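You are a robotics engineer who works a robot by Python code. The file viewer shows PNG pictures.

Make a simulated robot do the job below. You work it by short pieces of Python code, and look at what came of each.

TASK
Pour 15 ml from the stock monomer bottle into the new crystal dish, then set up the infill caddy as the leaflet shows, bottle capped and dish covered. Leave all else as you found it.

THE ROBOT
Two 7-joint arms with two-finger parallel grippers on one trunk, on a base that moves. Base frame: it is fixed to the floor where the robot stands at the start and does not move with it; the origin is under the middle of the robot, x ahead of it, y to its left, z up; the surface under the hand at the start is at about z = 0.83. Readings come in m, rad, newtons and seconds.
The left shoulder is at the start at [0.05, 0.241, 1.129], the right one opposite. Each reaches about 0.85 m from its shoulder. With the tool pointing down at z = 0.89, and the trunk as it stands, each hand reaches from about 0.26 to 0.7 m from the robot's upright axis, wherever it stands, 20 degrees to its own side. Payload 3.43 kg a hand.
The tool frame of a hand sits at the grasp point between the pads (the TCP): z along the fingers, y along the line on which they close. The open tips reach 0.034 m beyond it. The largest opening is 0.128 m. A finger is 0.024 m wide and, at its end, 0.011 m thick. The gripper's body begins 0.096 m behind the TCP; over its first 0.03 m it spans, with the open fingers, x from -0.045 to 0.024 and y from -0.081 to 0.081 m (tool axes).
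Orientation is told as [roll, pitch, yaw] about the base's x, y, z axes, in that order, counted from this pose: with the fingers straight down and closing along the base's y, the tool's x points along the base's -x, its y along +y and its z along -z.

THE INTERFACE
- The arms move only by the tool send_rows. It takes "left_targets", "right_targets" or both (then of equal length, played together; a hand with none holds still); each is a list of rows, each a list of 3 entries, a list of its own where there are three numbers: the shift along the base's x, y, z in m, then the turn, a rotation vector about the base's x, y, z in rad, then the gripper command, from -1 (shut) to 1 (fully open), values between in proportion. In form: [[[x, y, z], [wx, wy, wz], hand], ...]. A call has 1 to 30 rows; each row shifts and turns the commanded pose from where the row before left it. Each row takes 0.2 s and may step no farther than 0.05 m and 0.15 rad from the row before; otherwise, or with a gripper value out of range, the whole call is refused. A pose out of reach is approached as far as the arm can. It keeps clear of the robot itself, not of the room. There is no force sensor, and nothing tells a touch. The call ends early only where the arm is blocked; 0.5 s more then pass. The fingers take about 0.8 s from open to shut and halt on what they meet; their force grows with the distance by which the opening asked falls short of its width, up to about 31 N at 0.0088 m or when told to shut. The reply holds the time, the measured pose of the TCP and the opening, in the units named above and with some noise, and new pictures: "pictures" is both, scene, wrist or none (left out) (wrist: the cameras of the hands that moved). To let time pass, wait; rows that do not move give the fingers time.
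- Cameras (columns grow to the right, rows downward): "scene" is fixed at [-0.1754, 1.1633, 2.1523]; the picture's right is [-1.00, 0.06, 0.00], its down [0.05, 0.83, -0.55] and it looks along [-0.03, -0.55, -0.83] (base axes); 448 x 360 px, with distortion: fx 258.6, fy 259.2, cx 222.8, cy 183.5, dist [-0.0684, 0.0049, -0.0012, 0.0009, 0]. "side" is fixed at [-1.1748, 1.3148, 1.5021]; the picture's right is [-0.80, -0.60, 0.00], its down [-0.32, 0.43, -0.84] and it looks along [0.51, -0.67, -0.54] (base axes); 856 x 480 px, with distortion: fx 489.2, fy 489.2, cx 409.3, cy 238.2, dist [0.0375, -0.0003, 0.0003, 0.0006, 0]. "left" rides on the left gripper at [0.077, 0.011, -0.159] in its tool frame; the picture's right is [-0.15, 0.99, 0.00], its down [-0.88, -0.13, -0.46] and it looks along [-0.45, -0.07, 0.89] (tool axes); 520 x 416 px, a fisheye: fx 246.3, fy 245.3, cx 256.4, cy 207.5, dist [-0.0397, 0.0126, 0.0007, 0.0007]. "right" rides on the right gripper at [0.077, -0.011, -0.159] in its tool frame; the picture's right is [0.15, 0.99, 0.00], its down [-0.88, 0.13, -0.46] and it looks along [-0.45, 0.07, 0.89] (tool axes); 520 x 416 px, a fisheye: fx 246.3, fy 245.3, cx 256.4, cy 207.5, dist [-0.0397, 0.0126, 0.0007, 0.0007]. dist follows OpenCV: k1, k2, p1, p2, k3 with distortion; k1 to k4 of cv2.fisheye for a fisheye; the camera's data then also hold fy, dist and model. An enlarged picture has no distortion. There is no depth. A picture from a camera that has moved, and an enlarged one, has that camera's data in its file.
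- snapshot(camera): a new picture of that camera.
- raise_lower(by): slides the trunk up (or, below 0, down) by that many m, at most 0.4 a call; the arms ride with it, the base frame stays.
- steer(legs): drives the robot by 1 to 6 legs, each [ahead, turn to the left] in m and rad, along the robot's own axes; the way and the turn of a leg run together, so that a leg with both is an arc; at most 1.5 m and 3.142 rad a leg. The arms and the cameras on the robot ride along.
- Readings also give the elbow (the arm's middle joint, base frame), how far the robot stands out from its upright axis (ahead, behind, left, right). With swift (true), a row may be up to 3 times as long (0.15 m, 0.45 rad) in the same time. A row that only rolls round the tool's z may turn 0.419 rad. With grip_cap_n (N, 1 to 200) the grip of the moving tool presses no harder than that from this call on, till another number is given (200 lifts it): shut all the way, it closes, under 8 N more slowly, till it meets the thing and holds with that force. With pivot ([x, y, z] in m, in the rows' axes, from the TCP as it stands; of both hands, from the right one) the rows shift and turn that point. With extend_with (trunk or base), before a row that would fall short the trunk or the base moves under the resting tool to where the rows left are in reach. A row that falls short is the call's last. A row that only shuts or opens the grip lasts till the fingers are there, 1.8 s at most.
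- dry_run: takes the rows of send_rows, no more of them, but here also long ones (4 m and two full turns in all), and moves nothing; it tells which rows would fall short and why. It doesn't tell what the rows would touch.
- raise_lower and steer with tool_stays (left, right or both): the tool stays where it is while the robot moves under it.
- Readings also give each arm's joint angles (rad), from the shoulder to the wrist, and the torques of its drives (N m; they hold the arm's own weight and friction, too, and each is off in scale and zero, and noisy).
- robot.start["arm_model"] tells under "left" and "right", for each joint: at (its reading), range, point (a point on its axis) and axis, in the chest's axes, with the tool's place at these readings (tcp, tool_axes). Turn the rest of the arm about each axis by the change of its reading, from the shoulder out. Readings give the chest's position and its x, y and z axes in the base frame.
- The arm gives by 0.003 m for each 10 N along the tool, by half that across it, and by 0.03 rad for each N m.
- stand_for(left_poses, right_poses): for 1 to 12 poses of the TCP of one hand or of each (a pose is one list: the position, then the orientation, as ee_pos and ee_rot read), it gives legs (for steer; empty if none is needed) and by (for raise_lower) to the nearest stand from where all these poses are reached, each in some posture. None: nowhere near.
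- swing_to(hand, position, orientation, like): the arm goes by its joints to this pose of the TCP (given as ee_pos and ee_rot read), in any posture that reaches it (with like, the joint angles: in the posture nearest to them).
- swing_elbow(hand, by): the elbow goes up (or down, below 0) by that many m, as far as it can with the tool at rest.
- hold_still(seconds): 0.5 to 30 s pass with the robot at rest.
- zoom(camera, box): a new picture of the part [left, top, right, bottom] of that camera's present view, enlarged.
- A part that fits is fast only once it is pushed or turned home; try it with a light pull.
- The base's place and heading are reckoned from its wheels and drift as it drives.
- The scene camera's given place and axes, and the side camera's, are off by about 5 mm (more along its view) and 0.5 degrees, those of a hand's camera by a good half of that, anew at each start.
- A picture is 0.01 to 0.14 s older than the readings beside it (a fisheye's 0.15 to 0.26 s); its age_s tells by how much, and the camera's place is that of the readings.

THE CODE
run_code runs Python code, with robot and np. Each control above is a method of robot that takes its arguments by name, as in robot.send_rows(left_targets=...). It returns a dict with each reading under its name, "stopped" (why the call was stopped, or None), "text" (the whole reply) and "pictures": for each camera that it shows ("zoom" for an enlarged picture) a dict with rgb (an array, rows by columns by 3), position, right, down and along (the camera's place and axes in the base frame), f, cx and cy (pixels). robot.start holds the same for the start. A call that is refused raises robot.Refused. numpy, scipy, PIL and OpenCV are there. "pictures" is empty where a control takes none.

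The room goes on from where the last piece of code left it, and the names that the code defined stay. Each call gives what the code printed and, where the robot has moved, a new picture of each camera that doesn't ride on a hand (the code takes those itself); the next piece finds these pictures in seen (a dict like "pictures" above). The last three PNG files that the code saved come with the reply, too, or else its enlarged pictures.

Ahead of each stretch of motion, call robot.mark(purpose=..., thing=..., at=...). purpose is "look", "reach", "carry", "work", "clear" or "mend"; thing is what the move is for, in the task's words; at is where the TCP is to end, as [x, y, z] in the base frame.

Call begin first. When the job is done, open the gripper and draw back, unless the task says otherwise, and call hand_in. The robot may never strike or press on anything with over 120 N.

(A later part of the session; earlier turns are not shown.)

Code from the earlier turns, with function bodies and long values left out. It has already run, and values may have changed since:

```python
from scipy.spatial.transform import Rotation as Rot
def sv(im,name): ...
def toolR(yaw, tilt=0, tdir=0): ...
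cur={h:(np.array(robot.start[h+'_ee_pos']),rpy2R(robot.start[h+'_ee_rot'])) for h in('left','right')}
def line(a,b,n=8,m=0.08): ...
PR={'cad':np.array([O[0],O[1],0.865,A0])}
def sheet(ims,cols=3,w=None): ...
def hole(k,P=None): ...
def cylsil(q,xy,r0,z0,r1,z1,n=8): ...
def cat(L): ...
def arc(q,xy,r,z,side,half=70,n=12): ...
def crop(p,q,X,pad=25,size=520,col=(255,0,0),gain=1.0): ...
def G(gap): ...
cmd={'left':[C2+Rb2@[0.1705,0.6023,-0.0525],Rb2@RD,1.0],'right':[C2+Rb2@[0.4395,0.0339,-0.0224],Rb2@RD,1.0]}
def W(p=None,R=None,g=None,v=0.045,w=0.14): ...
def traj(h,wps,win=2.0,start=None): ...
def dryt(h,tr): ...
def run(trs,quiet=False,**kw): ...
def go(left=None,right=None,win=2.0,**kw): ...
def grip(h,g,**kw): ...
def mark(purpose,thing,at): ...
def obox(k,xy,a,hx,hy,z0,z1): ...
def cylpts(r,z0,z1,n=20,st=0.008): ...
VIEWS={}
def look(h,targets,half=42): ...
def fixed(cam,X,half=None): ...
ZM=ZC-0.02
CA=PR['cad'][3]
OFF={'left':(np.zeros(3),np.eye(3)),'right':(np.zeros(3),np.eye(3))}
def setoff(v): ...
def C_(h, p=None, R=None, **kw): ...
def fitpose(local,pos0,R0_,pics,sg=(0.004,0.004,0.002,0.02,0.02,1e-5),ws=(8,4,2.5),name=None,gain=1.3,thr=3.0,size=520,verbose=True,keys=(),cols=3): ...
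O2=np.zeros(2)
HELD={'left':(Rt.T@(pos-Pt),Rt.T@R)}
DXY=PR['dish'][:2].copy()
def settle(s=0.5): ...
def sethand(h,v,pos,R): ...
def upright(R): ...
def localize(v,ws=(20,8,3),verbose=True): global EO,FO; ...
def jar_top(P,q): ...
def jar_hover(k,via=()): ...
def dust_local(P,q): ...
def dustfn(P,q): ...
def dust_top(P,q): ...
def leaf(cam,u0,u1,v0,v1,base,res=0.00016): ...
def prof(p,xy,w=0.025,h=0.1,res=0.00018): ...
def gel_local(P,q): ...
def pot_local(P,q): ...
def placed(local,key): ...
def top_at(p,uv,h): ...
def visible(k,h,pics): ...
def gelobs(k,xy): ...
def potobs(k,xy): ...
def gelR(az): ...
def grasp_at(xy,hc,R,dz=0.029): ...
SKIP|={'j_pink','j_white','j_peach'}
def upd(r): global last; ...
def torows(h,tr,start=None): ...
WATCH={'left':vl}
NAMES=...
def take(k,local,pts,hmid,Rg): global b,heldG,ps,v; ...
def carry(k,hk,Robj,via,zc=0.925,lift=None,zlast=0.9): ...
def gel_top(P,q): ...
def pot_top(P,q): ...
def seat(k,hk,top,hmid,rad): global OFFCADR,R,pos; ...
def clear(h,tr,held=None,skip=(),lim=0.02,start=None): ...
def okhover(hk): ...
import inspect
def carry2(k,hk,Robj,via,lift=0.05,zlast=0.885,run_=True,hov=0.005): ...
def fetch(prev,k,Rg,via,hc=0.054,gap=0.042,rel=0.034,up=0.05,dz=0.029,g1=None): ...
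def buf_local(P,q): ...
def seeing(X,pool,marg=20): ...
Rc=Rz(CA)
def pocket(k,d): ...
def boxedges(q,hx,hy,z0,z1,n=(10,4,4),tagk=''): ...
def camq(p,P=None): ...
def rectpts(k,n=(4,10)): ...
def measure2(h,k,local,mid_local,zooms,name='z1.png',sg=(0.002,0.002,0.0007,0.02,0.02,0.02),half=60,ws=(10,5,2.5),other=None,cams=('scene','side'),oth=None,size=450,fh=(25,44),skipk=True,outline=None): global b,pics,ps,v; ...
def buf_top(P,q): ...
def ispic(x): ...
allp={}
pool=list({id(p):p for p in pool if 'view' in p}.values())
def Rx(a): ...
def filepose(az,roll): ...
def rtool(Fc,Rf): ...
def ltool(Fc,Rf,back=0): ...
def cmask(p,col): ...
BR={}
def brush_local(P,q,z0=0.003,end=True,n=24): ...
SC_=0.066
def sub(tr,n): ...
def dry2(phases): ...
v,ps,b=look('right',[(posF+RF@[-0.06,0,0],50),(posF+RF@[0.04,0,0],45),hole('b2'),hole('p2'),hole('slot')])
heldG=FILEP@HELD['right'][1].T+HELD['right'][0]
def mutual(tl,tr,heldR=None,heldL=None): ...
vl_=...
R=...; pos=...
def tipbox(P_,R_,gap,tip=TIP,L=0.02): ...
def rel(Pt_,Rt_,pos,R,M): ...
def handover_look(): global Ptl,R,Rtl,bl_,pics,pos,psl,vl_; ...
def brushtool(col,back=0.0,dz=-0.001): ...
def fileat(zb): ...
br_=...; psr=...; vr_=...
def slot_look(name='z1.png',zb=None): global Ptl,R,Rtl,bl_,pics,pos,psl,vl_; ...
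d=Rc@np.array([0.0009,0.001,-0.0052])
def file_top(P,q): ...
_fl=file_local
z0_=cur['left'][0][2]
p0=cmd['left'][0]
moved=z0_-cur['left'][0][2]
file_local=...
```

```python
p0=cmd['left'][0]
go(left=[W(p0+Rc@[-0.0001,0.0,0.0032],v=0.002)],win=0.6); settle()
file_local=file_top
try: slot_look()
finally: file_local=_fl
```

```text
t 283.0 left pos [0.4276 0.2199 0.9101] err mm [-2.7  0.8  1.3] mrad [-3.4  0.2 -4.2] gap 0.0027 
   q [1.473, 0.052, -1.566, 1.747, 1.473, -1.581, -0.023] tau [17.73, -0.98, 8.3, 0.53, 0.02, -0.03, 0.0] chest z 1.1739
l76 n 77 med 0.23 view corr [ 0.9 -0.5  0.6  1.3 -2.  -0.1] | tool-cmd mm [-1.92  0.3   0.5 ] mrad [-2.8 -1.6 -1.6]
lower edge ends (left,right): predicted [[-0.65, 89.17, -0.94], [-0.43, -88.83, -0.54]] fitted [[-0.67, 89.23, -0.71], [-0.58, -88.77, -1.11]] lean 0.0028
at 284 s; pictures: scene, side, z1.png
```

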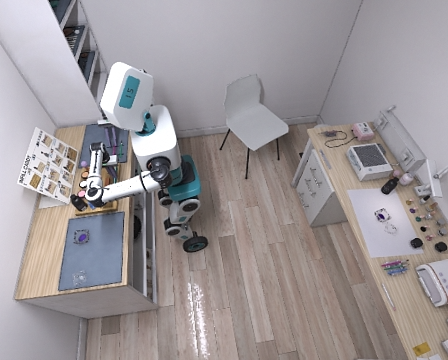

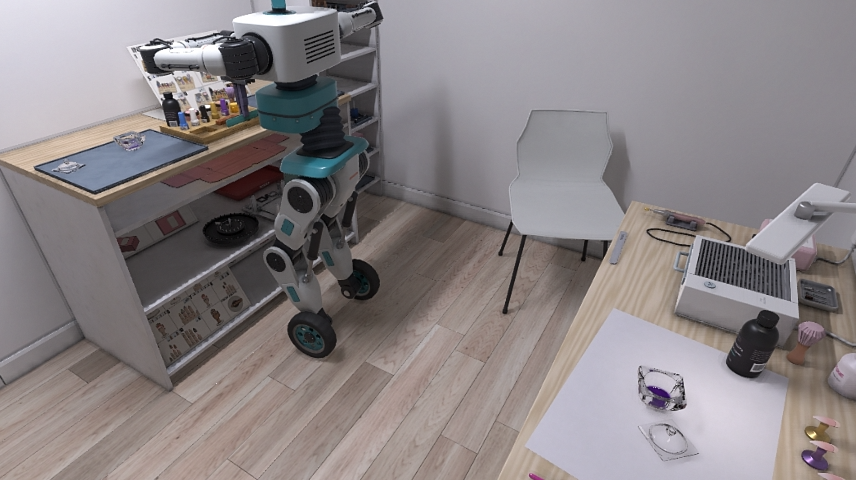

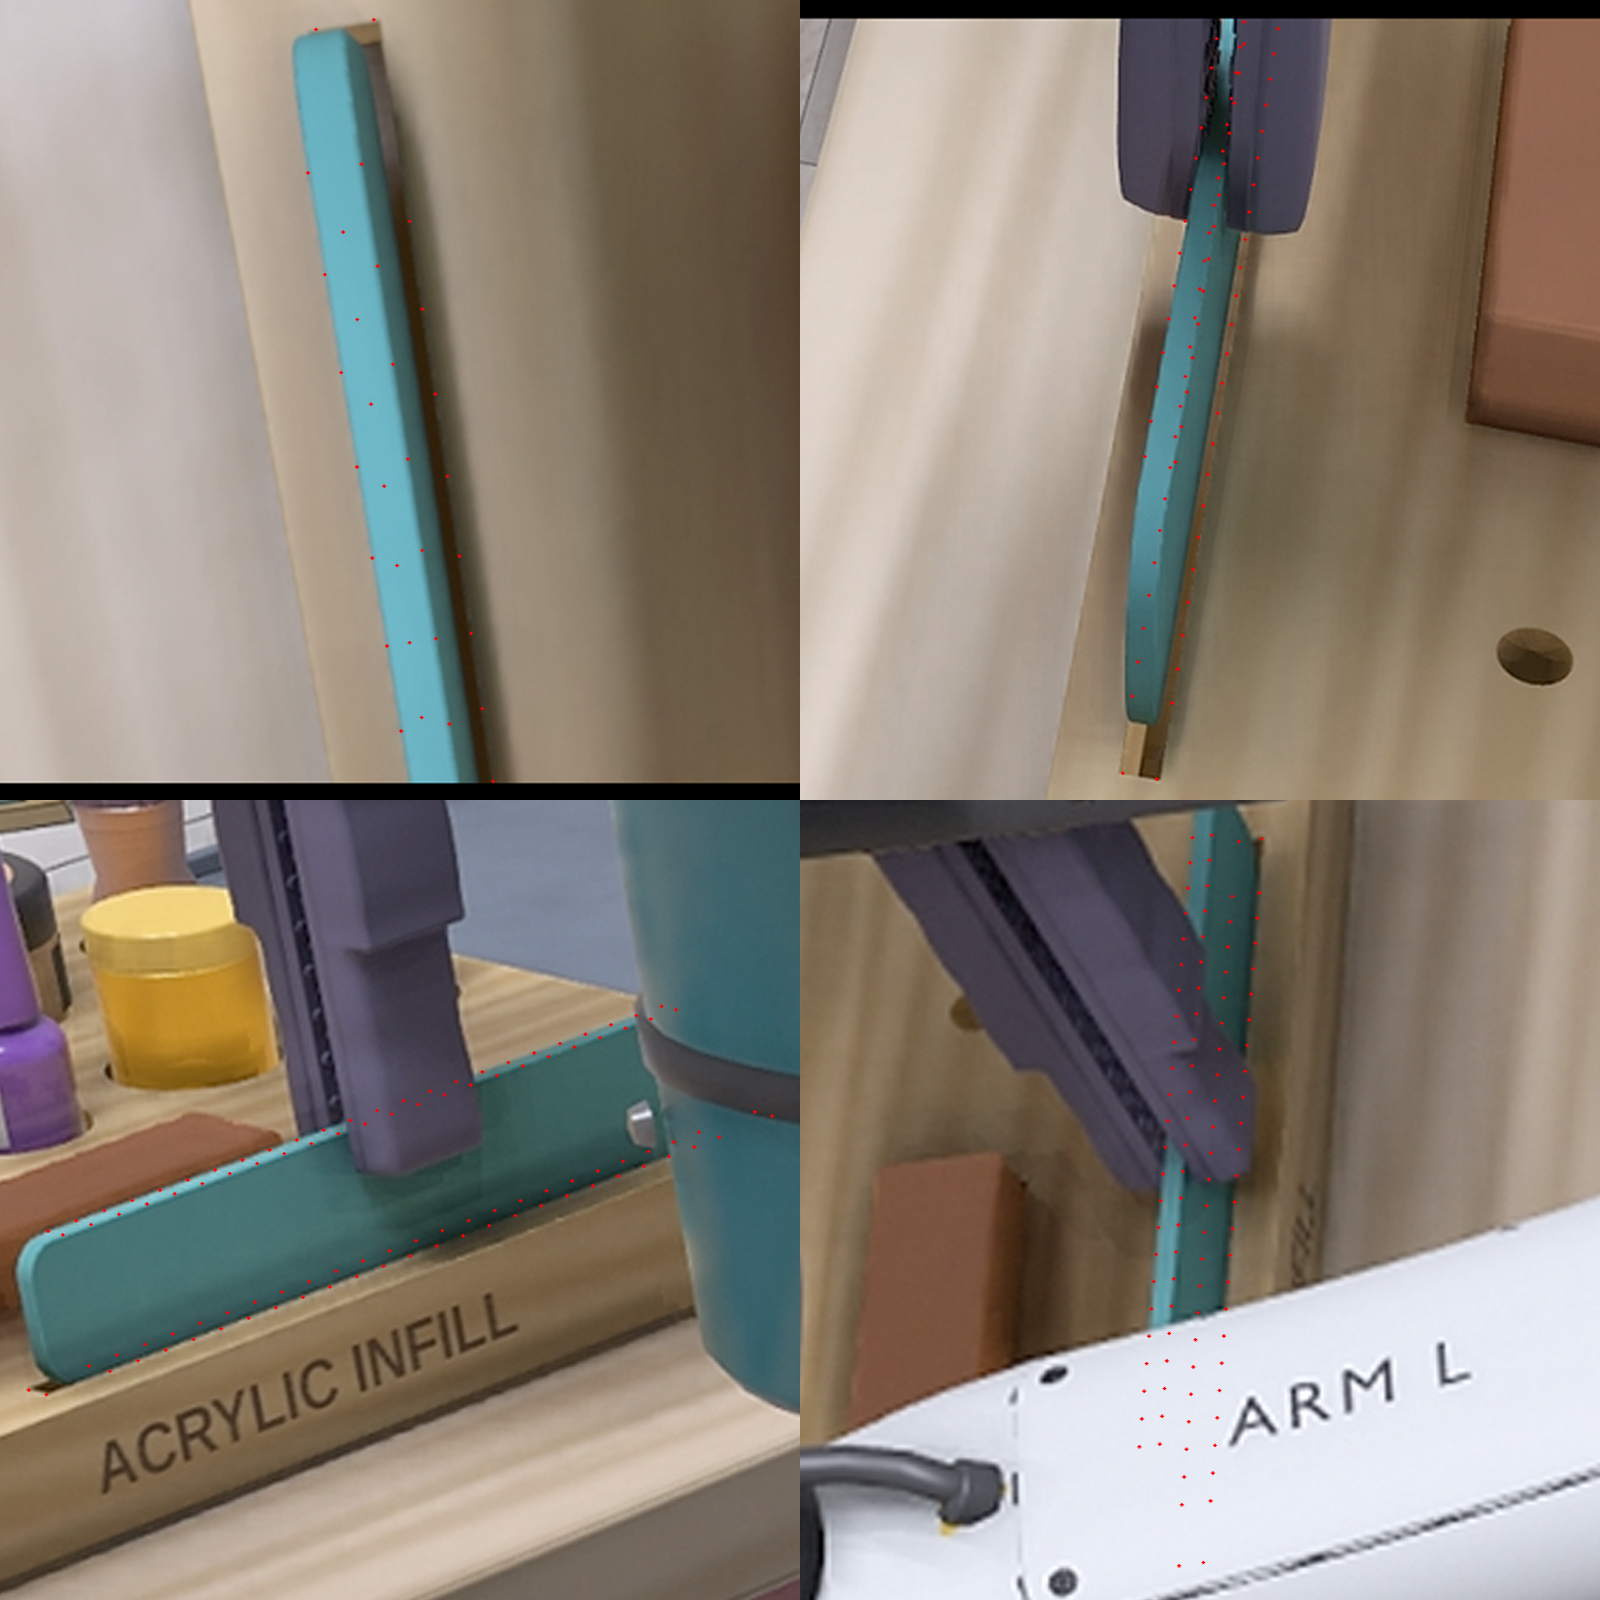

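```python
z0_=cur['left'][0][2]; p0=cmd['left'][0]
go(left=[W(p0+Rc@[0.0001,0,-0.005],v=0.005)],win=0.6)
moved=z0_-cur['left'][0][2]; print('moved',moved)
if moved>0.003: go(left=[W(p0+Rc@[0.0003,0,-0.0196],v=0.007)],win=1.0)
settle()
file_local=file_top
try: slot_look()
finally: file_local=_fl
```

```text
t 284.3 left pos [0.4267 0.2197 0.9062] err mm [-3.7  0.6  2.4] mrad [-3.4  0.2 -4.2] gap 0.0027 
   q [1.464, 0.052, -1.573, 1.745, 1.463, -1.574, -0.024] tau [16.56, -0.25, 8.04, 1.02, -0.06, 0.09, -0.03] chest z 1.1739
moved 0.0039000000000000146
t 285.1 left pos [0.43   0.2199 0.8917] err mm [-0.6  0.7  2.5] mrad [-3.6  2.2 -4.2] gap 0.0027 
   q [1.442, 0.051, -1.595, 1.735, 1.438, -1.555, -0.031] tau [16.44, -1.05, 7.58, 0.6, -0.15, 0.11, -0.06] chest z 1.174
l77 n 51 med 0.28 view corr [ 0.7 -0.7  1.6  1.  -0.1 -0.8] | tool-cmd mm [-1.69  0.16  1.09] mrad [-1.5 -0.8 -1.4]
lower edge ends (left,right): predicted [[-0.2, 89.08, -19.83], [0.07, -88.92, -19.68]] fitted [[0.14, 89.12, -19.68], [0.29, -88.87, -20.08]] lean 0.0136
at 286 s; pictures: scene, side, z1.png
```

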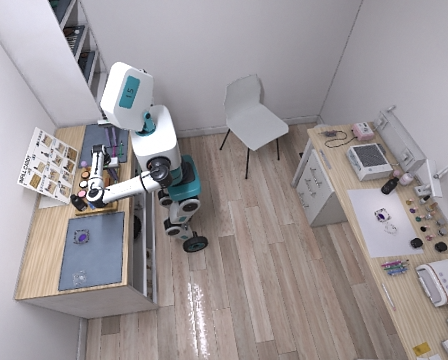

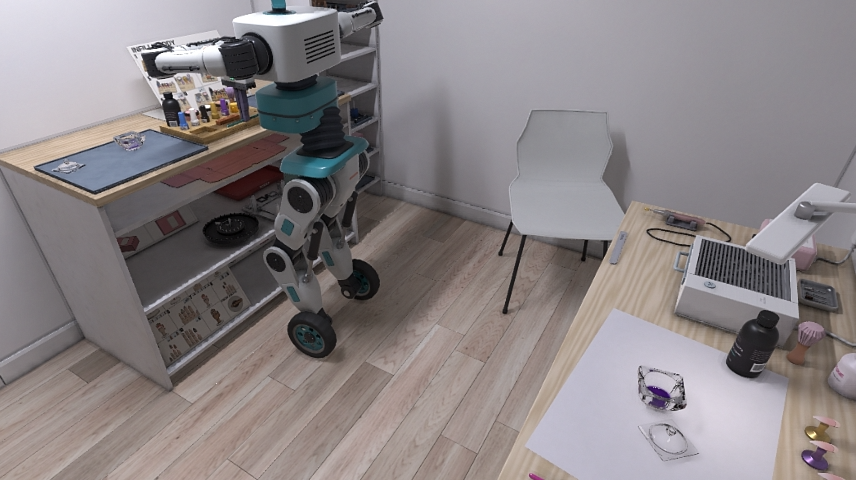

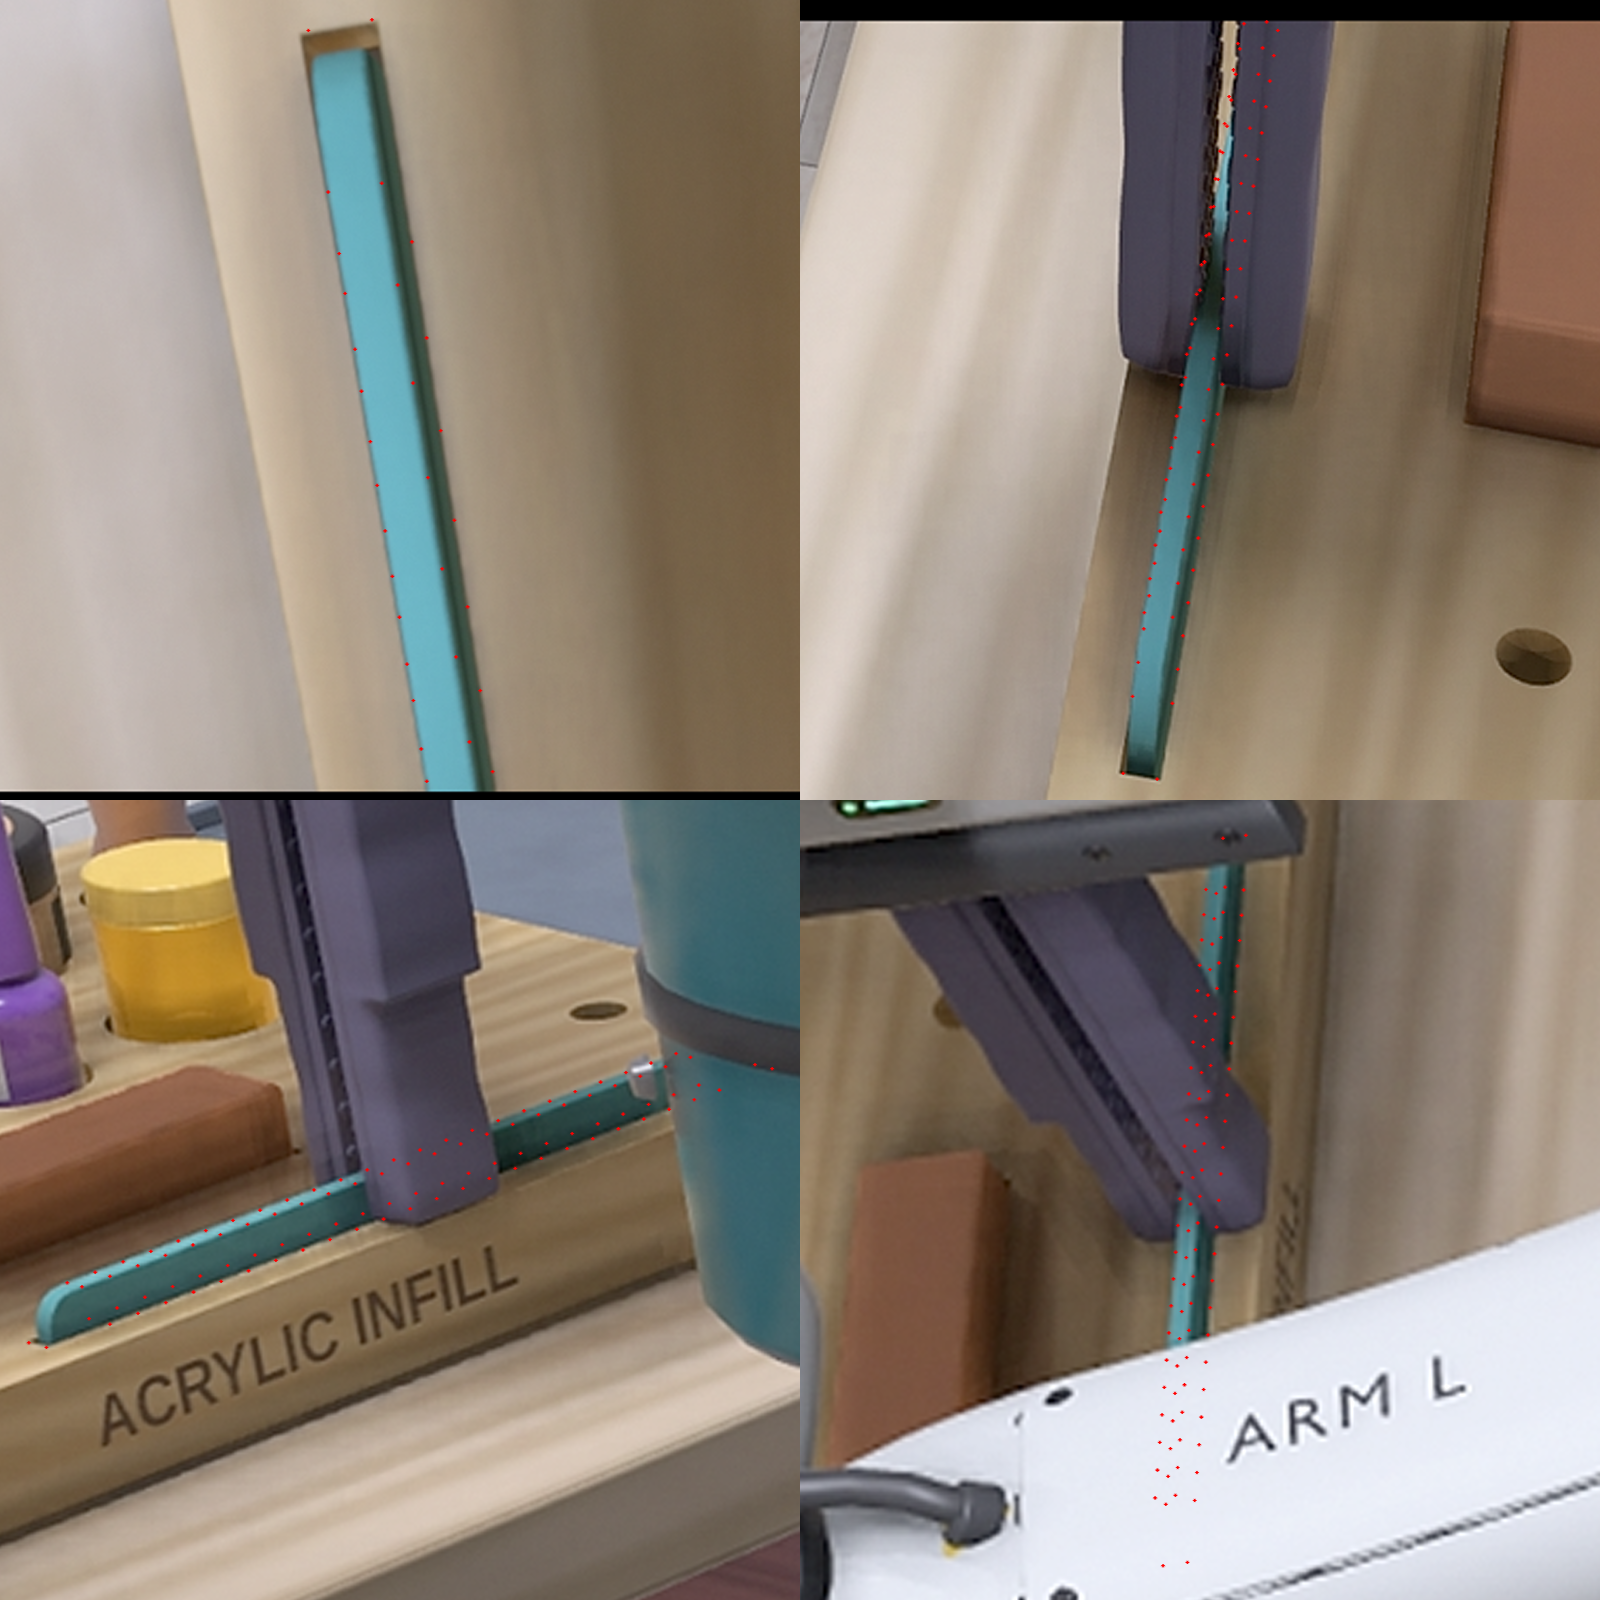

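```python
SKIP.add('slot'); obox('file',hole('slot'),CA,0.003,0.09,ZM,ZM+0.028); setoff(vl_); OFFSLOT=OFF['left']
print({k:PR[k] for k in ['dish','disc','dsq','rin','db']},DXY)
Xd=np.r_[DXY,ZM+0.02]; Xl=np.array([0.528,0.806,ZM+0.01])
dsc,dsd,lsc,lsd=fixed('scene',Xd,14),fixed('side',Xd,26),fixed('scene',Xl,14),fixed('side',Xl,26)
sv(sheet([crop(p,camq(p),X+np.array([[s*0.04,t*0.04,u*0.022] for s in(1,-1) for t in(1,-1) for u in (1,-1)]),2,700,col=None) for p,X in[(dsc,Xd),(dsd,Xd),(lsc,Xl),(lsd,Xl)]],2),'z1.png')
ap=[p for p in allp.values() if 'view' in p and 'cam' in p and p['cam'] in('left','right')]; ap=list({id(p):p for p in ap+pool}.values())
cd=seeing(Xd,ap,60)[:12]; cl=seeing(Xl,ap,40)[:8]; print([(p['view'],int(p['f'])) for p in cd]); print([(p['view'],int(p['f'])) for p in cl])
bx=np.array([[s*0.04,t*0.04,u*0.022] for s in(1,-1) for t in(1,-1) for u in (1,-1)])
sv(sheet([crop(p,camq(p),Xd+bx,2,450,col=None) for p in cd],4),'z2.png'); sv(sheet([crop(p,camq(p),Xl+bx,2,450,col=None) for p in cl],4),'z3.png')
```

```text
{'dish': array([0.5582, 0.5951, 0.8764, 0.0301]), 'disc': array([0.5583, 0.5956, 0.8446, 0.0226]), 'dsq': array([0.0564, 0.0341, 0.8814]), 'rin': array([0.0104]), 'db': array([0.6046, 0.7145, 0.0141, 0.013 , 0.0911, 0.0107])} [0.5582 0.5951]
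[('pl', 975), ('l5', 977), ('l34', 1342), ('l1', 1352), ('l16', 1443), ('r13', 1218), ('r15', 1218), ('r17', 1218), ('r19', 1215), ('r21', 1209), ('r11', 1212), ('l4', 843)]
[('l34', 935), ('L2', 1418), ('l38', 1173), ('l10', 889), ('R1', 765), ('l28', 246), ('l34', 246), ('l2', 246)]
at 286 s; pictures: z1.png, z2.png, z3.png
```

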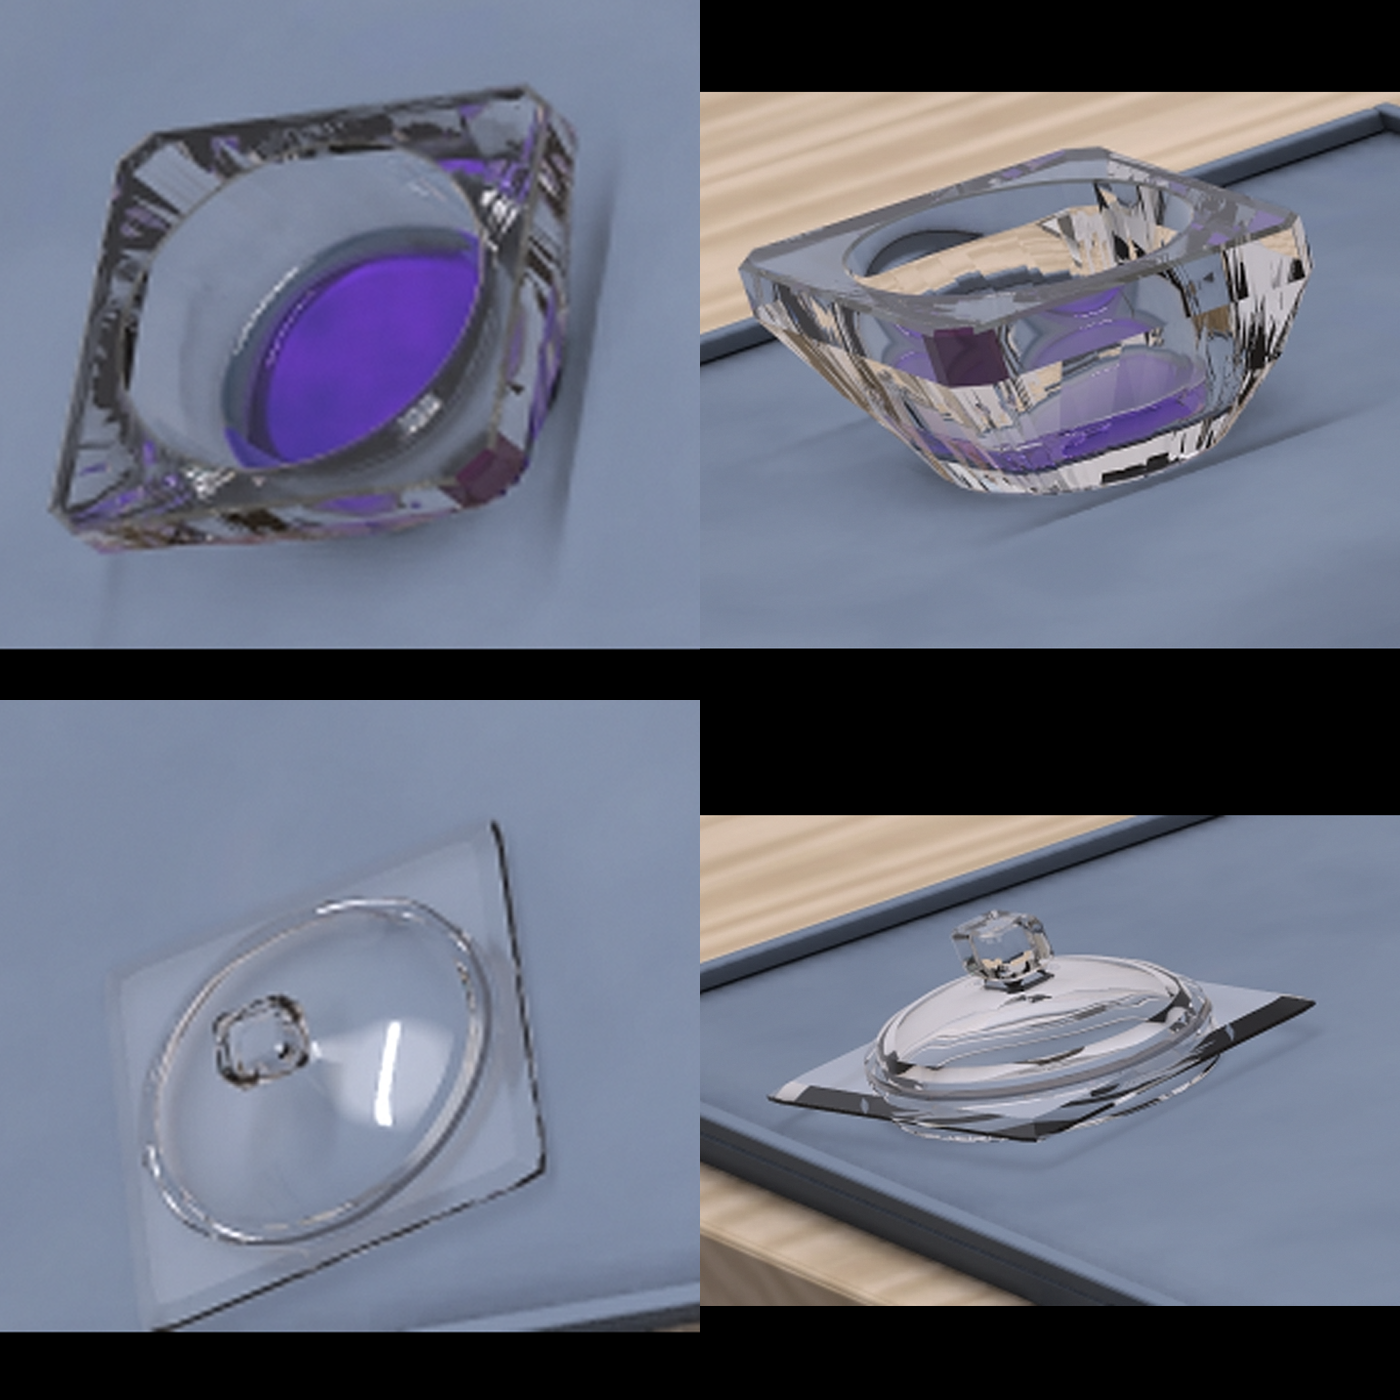

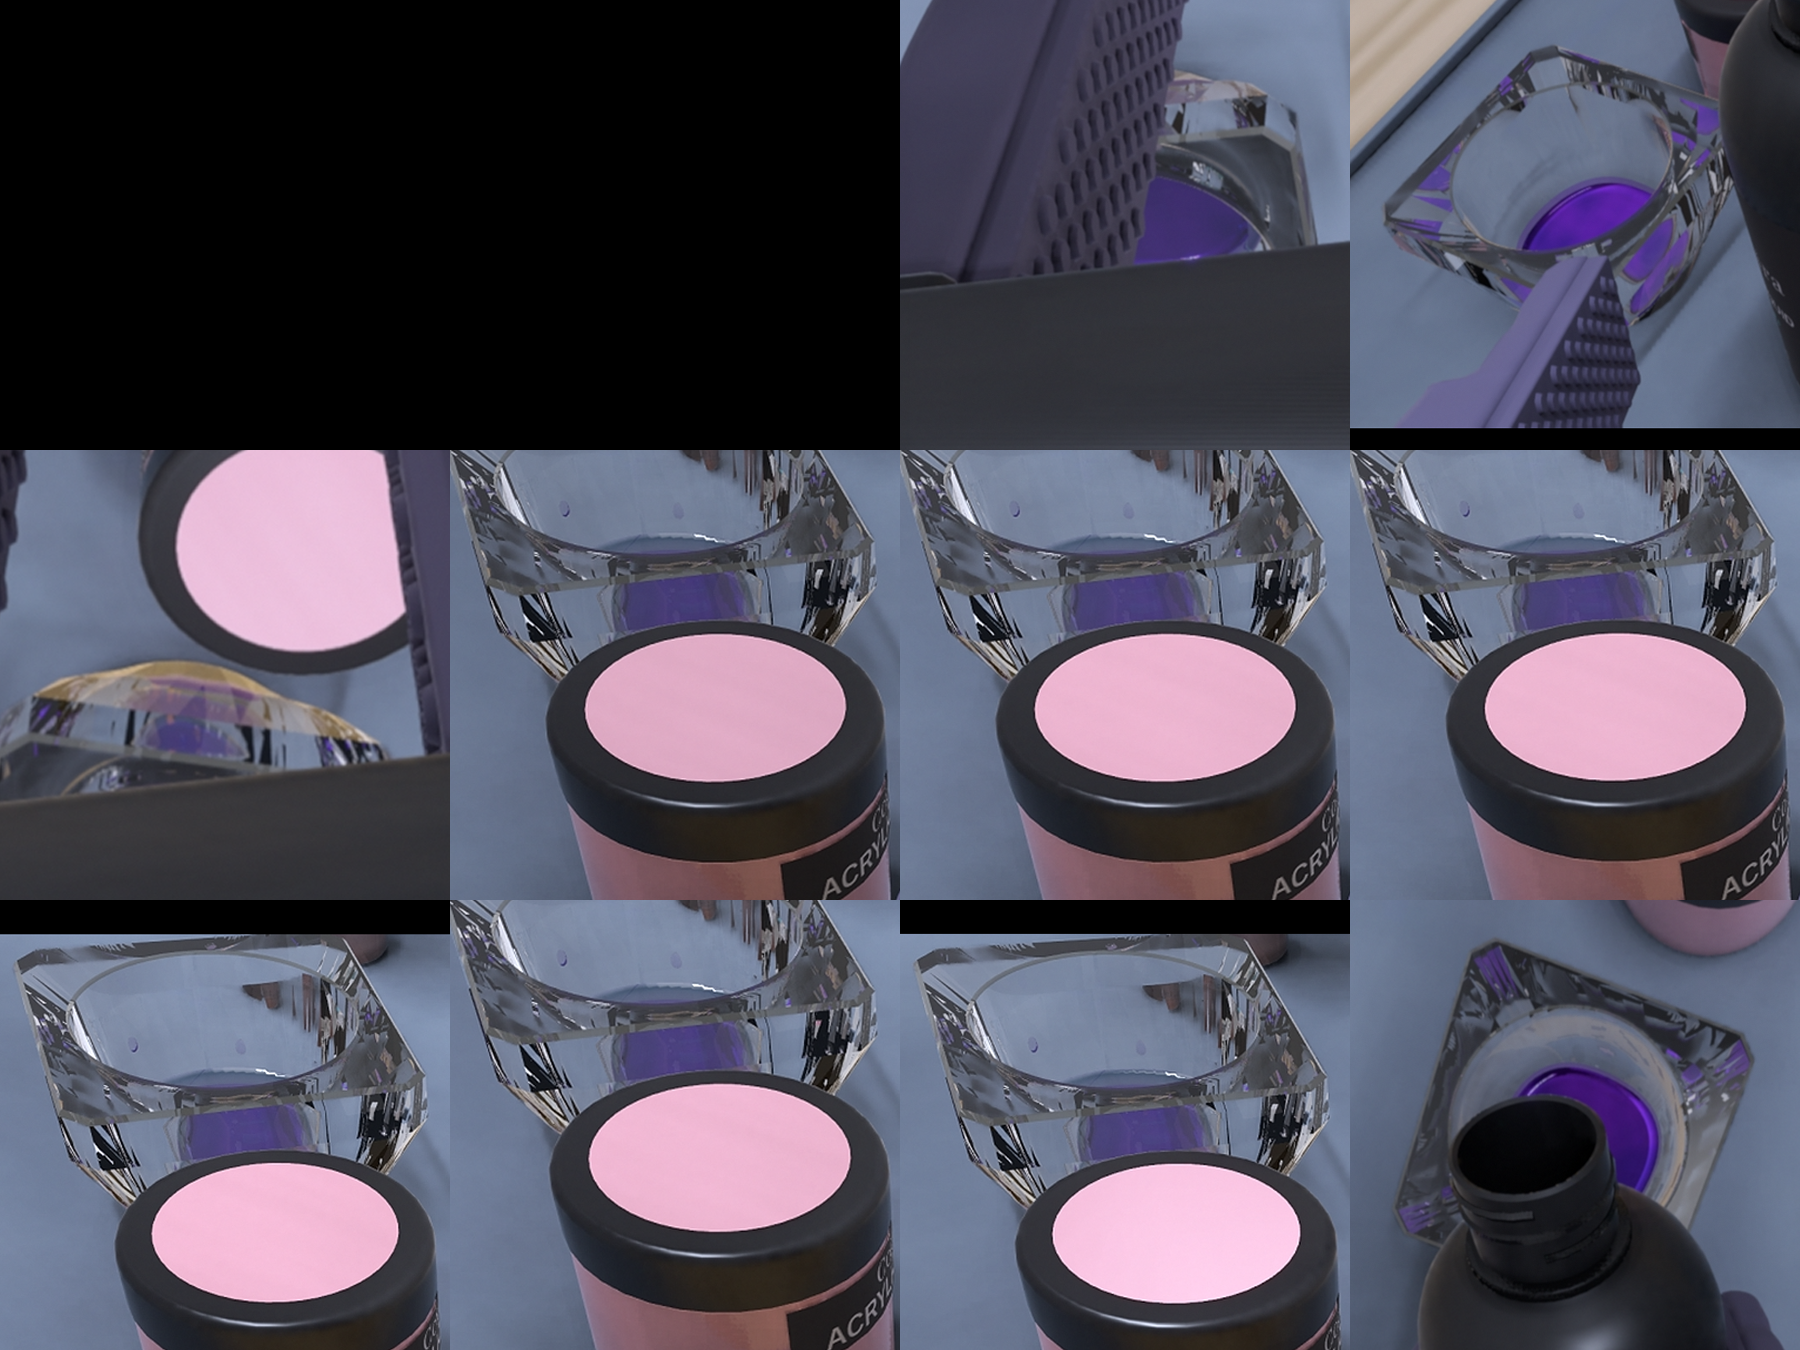

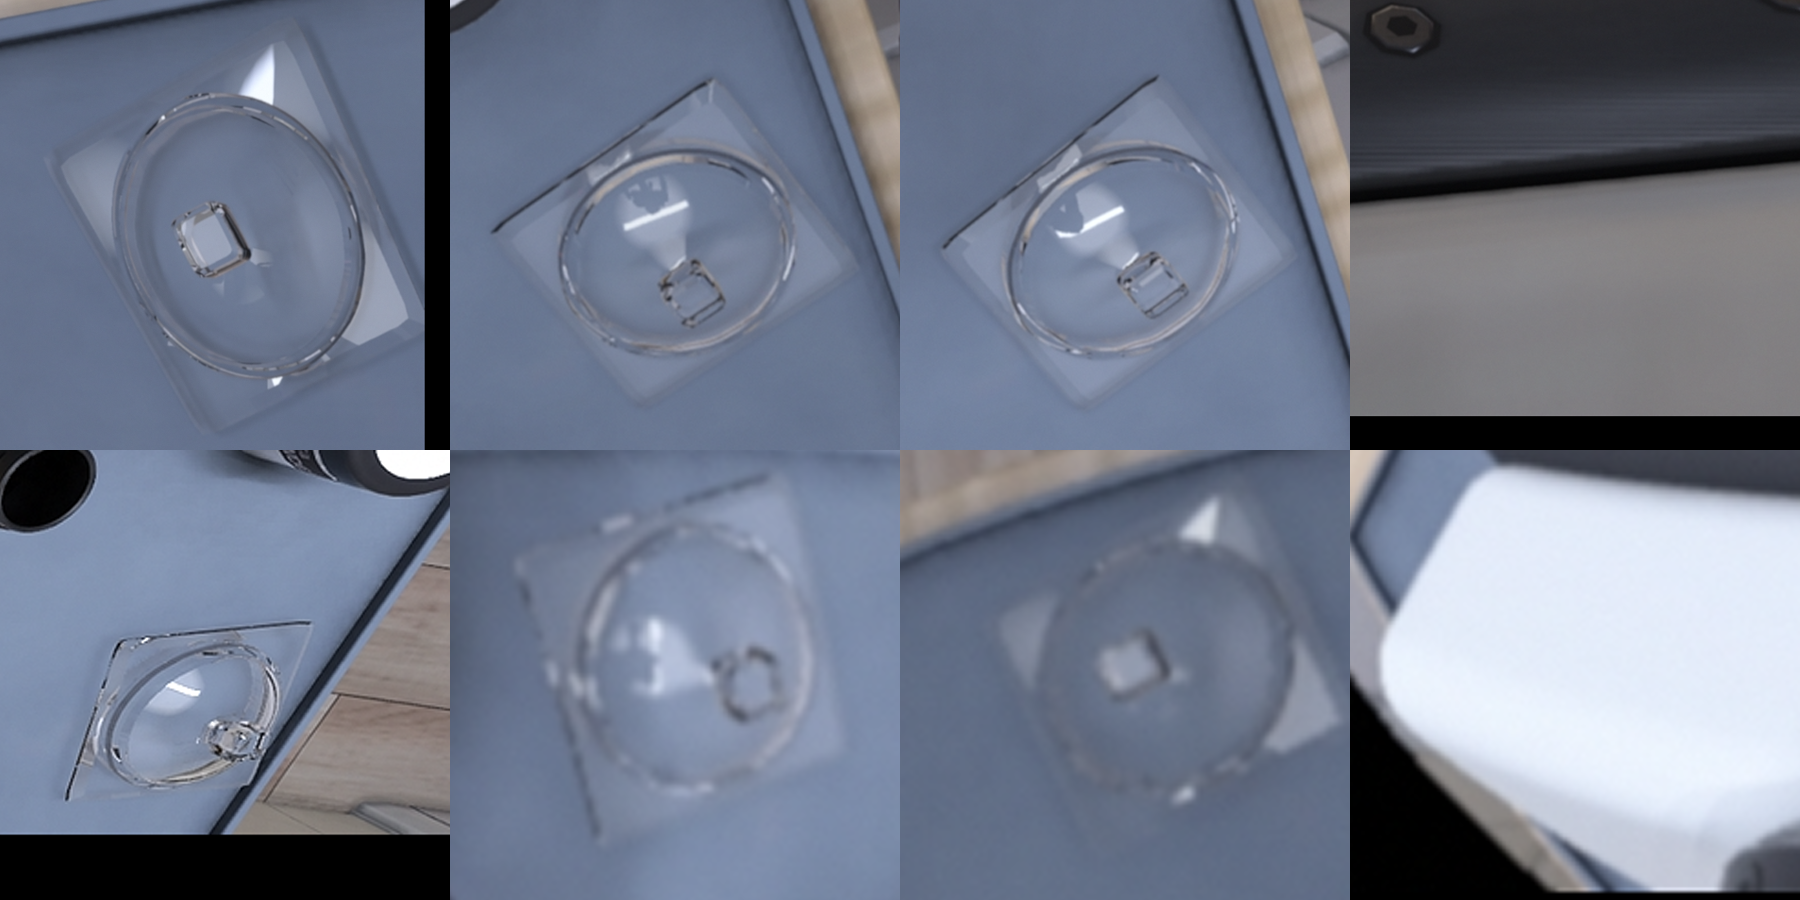

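```python
Ptr,Rtr=VIEWS[vr_]['tool']
pos,R=fitpose(brush_local,BR['pink'][0],BR['pink'][1],psr[4:6]+[br_],sg=(0.003,0.003,0.001,0.005,1e-5,0.02),ws=(12,6,3),name='z1.png',size=500)
print(pos-BR['pink'][0]); setoff(vr_)
pg,Rg_=brushtool('pink'); print('move',np.round(Rc.T@(pg-Ptr)*1000,1),np.round(Rot.from_matrix(Rg_@Rtr.T).as_rotvec()*1000,1))
p0,R0_,_=cmd['left']; stL=[p0,R0_,G(0.02)]
RtD=toolR(3.7); pD=np.r_[DXY,ZM+0.0235+0.0347]
OFF['left']=(np.array([-0.0005,0.0003,-0.0005]),np.eye(3))
tl=traj('left',[W(p0+[0,0,0.05],v=0.03),W([0.45,0.37,0.99],toolR(-50)),W([0.52,0.53,0.99],toolR(-12),g=G(0.08)),C_('left',pD+[0,0,0.06],RtD,g=G(0.095))],start=stL)
print(len(tl),clear('left',tl,lim=0.04,start=stL)); print(dryt('left',tl))
```

```text
n 131 med 0.68 inl 0.69
   o [-0.0008 -0.0003  0.0007 -0.0086 -0.     -0.0045] [0.0001 0.0003 0.0003 0.0045 0.     0.001 ]
[-0.0008 -0.0003  0.0007]
move [ -0.5  21.7 -21.6] [-1.2 -0.5  7.6]
15 {'hand:bench': (31.4, 0), 'hand:caddy': (3.4, 0), 'hand:buffer': (16.4, 0), 'hand:file': (5.9, 0)}
every row is in reach
at 286 s; pictures: scene, side, z1.png
```

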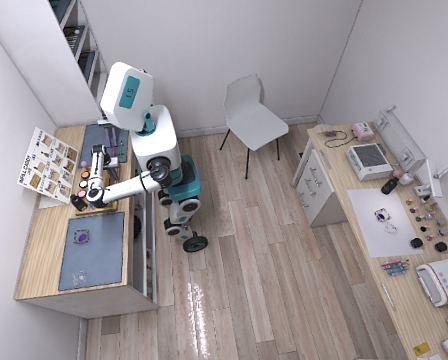

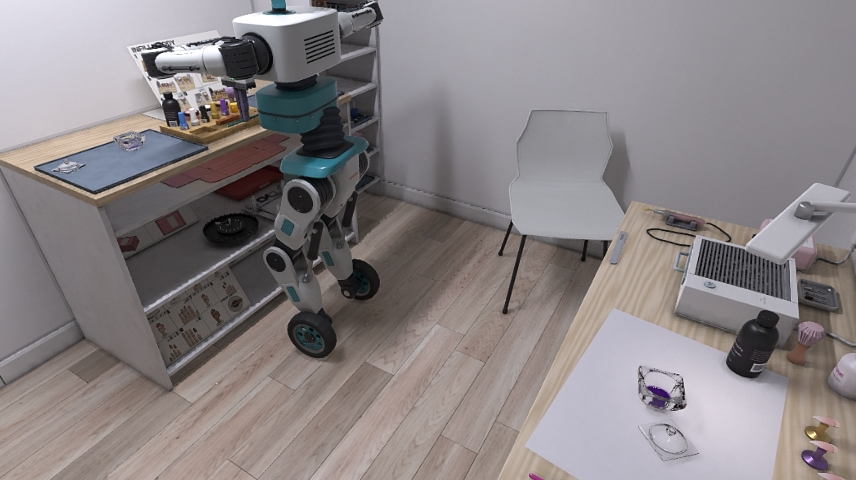

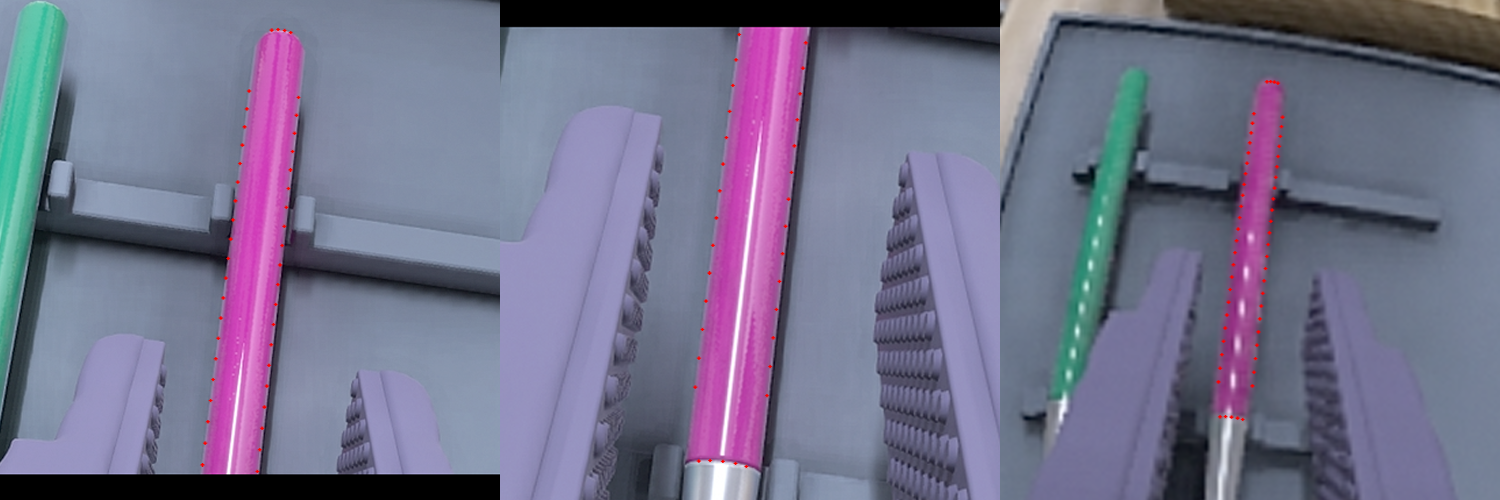

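```python
BR['pink']=(np.r_[pos[:2],0.847],upright(R@np.eye(3)) if False else R,PR['br'].copy())
NAMES.update(pinkb='pink acrylic brush',greenb='green liner brush')
pg,Rg_=brushtool('pink')
tr=[list(cmd['right'])]*3+traj('right',[C_('right',pg,Rg_,g=G(0.022),v=0.012)],win=1.0)
print(clear('right',tr,lim=0.02))
mark('clear','nail file',p0+[0,0,0.05]); grip('left',G(0.02),quiet=True)
mark('reach','pink acrylic brush',pg); run({'left':tl,'right':tr})
grip('right',-1,grip_cap_n=25); settle()
def brush_in_hand(col,name='z1.png'):
    global v,ps,b,pos,R,heldG
    p_,R_,_=BR[col]; v,ps,b=look('right',[(p_+R_[:,2]*0.025,50),(p_+R_[:,2]*0.1,50),hole('b1'),hole('b2'),hole('p2')+Rc@[0,-0.035,0],hole('slot')+Rc@[0,-0.11,0]]); Pt,Rt=localize(v)
    pos,R=fitpose(brush_local,p_,R_,ps[:2]+[fixed('scene',p_+R_[:,2]*0.06,25)],sg=(0.002,0.002,0.001,0.005,1e-5,0.02),ws=(10,5,3),name=name,size=500)
    sethand('right',v,pos,R); hp,hR=HELD['right']; print('end in tool',np.round(hp*1000,1),'axis',np.round(hR[:,2],4),'grip point',np.round((hp+hR[:,2]*SC_)*1000,1))
    heldG=cylpts(0.0047,0,0.172)@hR.T+hp
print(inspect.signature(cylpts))
brush_in_hand('pink')
```

```text
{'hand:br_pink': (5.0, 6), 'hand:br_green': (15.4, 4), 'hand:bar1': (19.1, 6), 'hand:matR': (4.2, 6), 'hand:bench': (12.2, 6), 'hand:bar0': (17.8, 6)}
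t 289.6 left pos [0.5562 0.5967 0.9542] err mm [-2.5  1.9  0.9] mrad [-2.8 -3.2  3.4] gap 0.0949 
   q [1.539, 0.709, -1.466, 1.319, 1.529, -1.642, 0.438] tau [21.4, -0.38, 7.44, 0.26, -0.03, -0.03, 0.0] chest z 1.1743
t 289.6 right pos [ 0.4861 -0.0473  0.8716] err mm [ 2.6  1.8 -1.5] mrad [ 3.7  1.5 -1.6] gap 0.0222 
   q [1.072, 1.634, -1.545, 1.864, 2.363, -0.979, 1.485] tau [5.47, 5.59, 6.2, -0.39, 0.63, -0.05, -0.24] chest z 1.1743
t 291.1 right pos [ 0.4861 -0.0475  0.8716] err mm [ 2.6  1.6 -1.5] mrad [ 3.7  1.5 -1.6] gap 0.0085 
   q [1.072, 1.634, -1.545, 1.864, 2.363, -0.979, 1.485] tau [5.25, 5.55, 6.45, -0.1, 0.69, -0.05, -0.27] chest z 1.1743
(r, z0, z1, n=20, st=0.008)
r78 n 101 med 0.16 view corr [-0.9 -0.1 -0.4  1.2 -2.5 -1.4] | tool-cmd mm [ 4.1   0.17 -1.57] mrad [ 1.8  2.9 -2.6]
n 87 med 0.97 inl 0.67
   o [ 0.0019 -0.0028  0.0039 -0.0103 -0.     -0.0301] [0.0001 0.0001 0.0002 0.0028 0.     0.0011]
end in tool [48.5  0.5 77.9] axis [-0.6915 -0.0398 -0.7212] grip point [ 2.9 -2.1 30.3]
at 292 s; pictures: scene, side, z1.png
```

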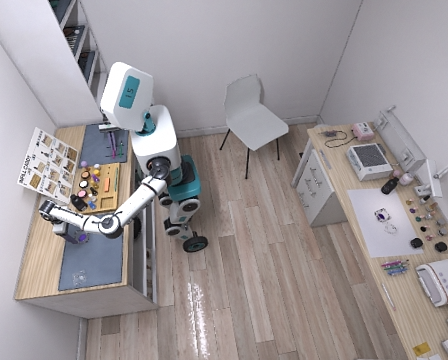

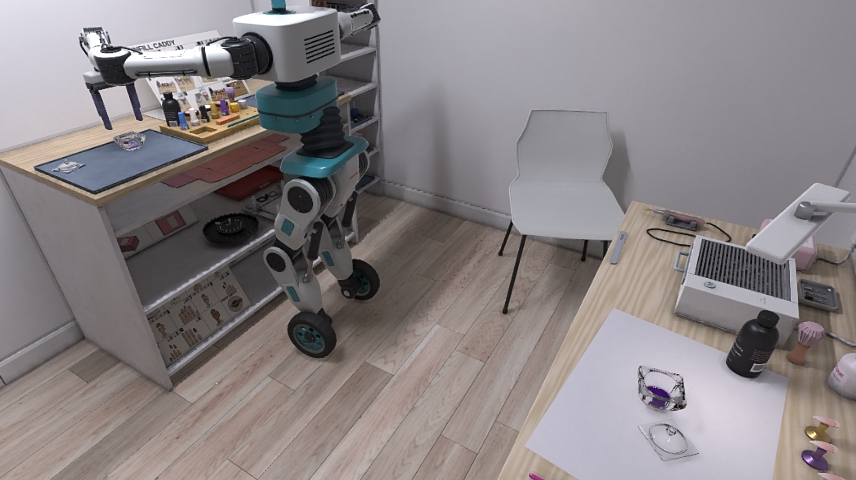

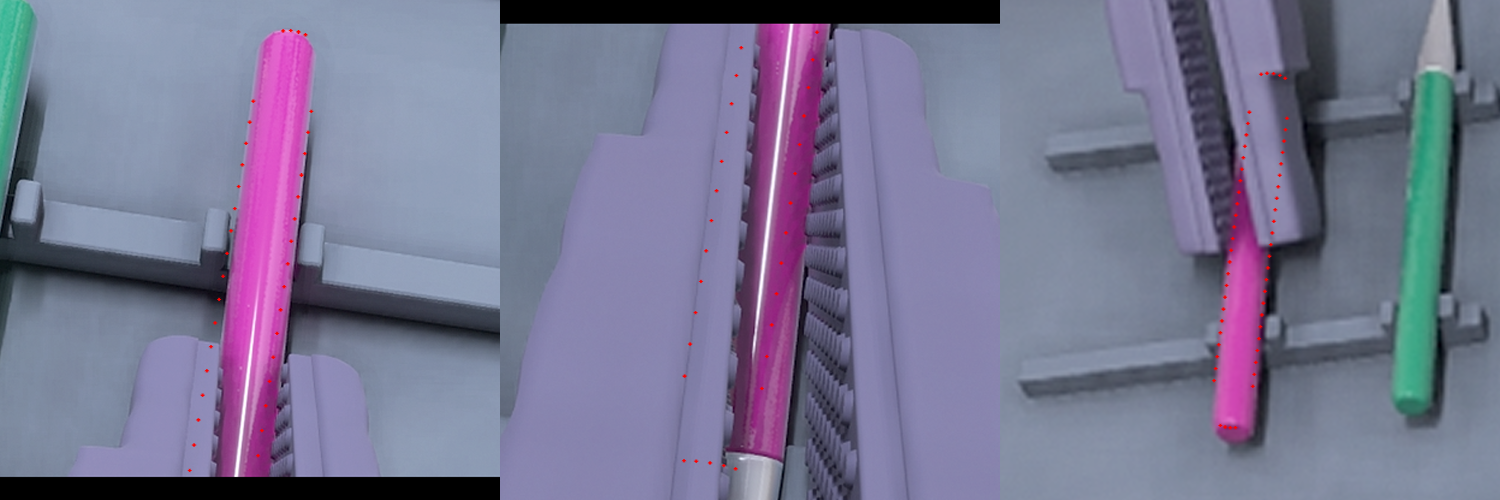

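```python
def colpic(p,col):
    im=p['rgb'].astype(np.float32); r_,g_,b_=im[...,0],im[...,1],im[...,2]
    s=(r_-g_) if col=='pink' else (g_-r_)
    s=np.clip((s-22)*3,0,170)+30
    q={k:x for k,x in p.items() if k in('position','right','down','along','f','fy','cx','cy','dist','model','cam','view','stand','R_','skip')}; q['rgb']=np.repeat(s[...,None],3,2).astype(np.uint8); return q
def brush_low(P,q): 
    r0,r1,hl=P['br']; return cat([cylsil(q,O2,r0,0.0,r1,0.056,20),arc(q,O2,r0-0.0006,0.0003,'near',35,4),arc(q,O2,r1,hl,'near',50,5)])
def brush_in_hand(col,name='z1.png',new=True):
    global v,ps,b,pos,R,heldG
    p_,R_,_=BR[col]
    if new:
        v,ps,b=look('right',[(p_+R_[:,2]*0.025,50),(p_+R_[:,2]*0.1,50),hole('b1'),hole('b2'),hole('p2')+Rc@[0,-0.035,0],hole('slot')+Rc@[0,-0.11,0]]); localize(v)
    Pt,Rt=VIEWS[v]['tool']; y=Rt[:,1]; ax=R_[:,2]*[1,1,0]; ax=ax-(ax@y)*y; ax/=np.linalg.norm(ax); p_=np.r_[p_[:2],0.847]; p_=p_-((p_-Pt)@y)*y
    R0b=np.array([-y,np.cross(ax,-y),ax]).T
    pc=[colpic(p,col) for p in ps[:2]+[fixed('scene',p_+ax*0.06,25)]]
    pos,R=fitpose(brush_low,p_,R0b,pc,sg=(0.001,0.002,0.0005,0.004,1e-5,0.006),ws=(10,5,3),name=name,size=500,gain=1)
    sethand('right',v,pos,R); hp,hR=HELD['right']; print('end in tool',np.round(hp*1000,1),'axis',np.round(hR[:,2],4),'grip point',np.round((hp+hR[:,2]*SC_)*1000,1))
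    heldG=cylpts(0.0047,0,0.172)@hR.T+hp
brush_in_hand('pink',new=False)
```

```text
n 88 med 0.74 inl 0.89
   o [ 0.0002 -0.0003  0.0009 -0.0084 -0.     -0.0034] [0.0001 0.0001 0.0002 0.0034 0.     0.0018]
end in tool [48.3  0.1 81.9] axis [-0.7006 -0.0034 -0.7135] grip point [ 2.1 -0.1 34.8]
at 292 s; pictures: z1.png
```

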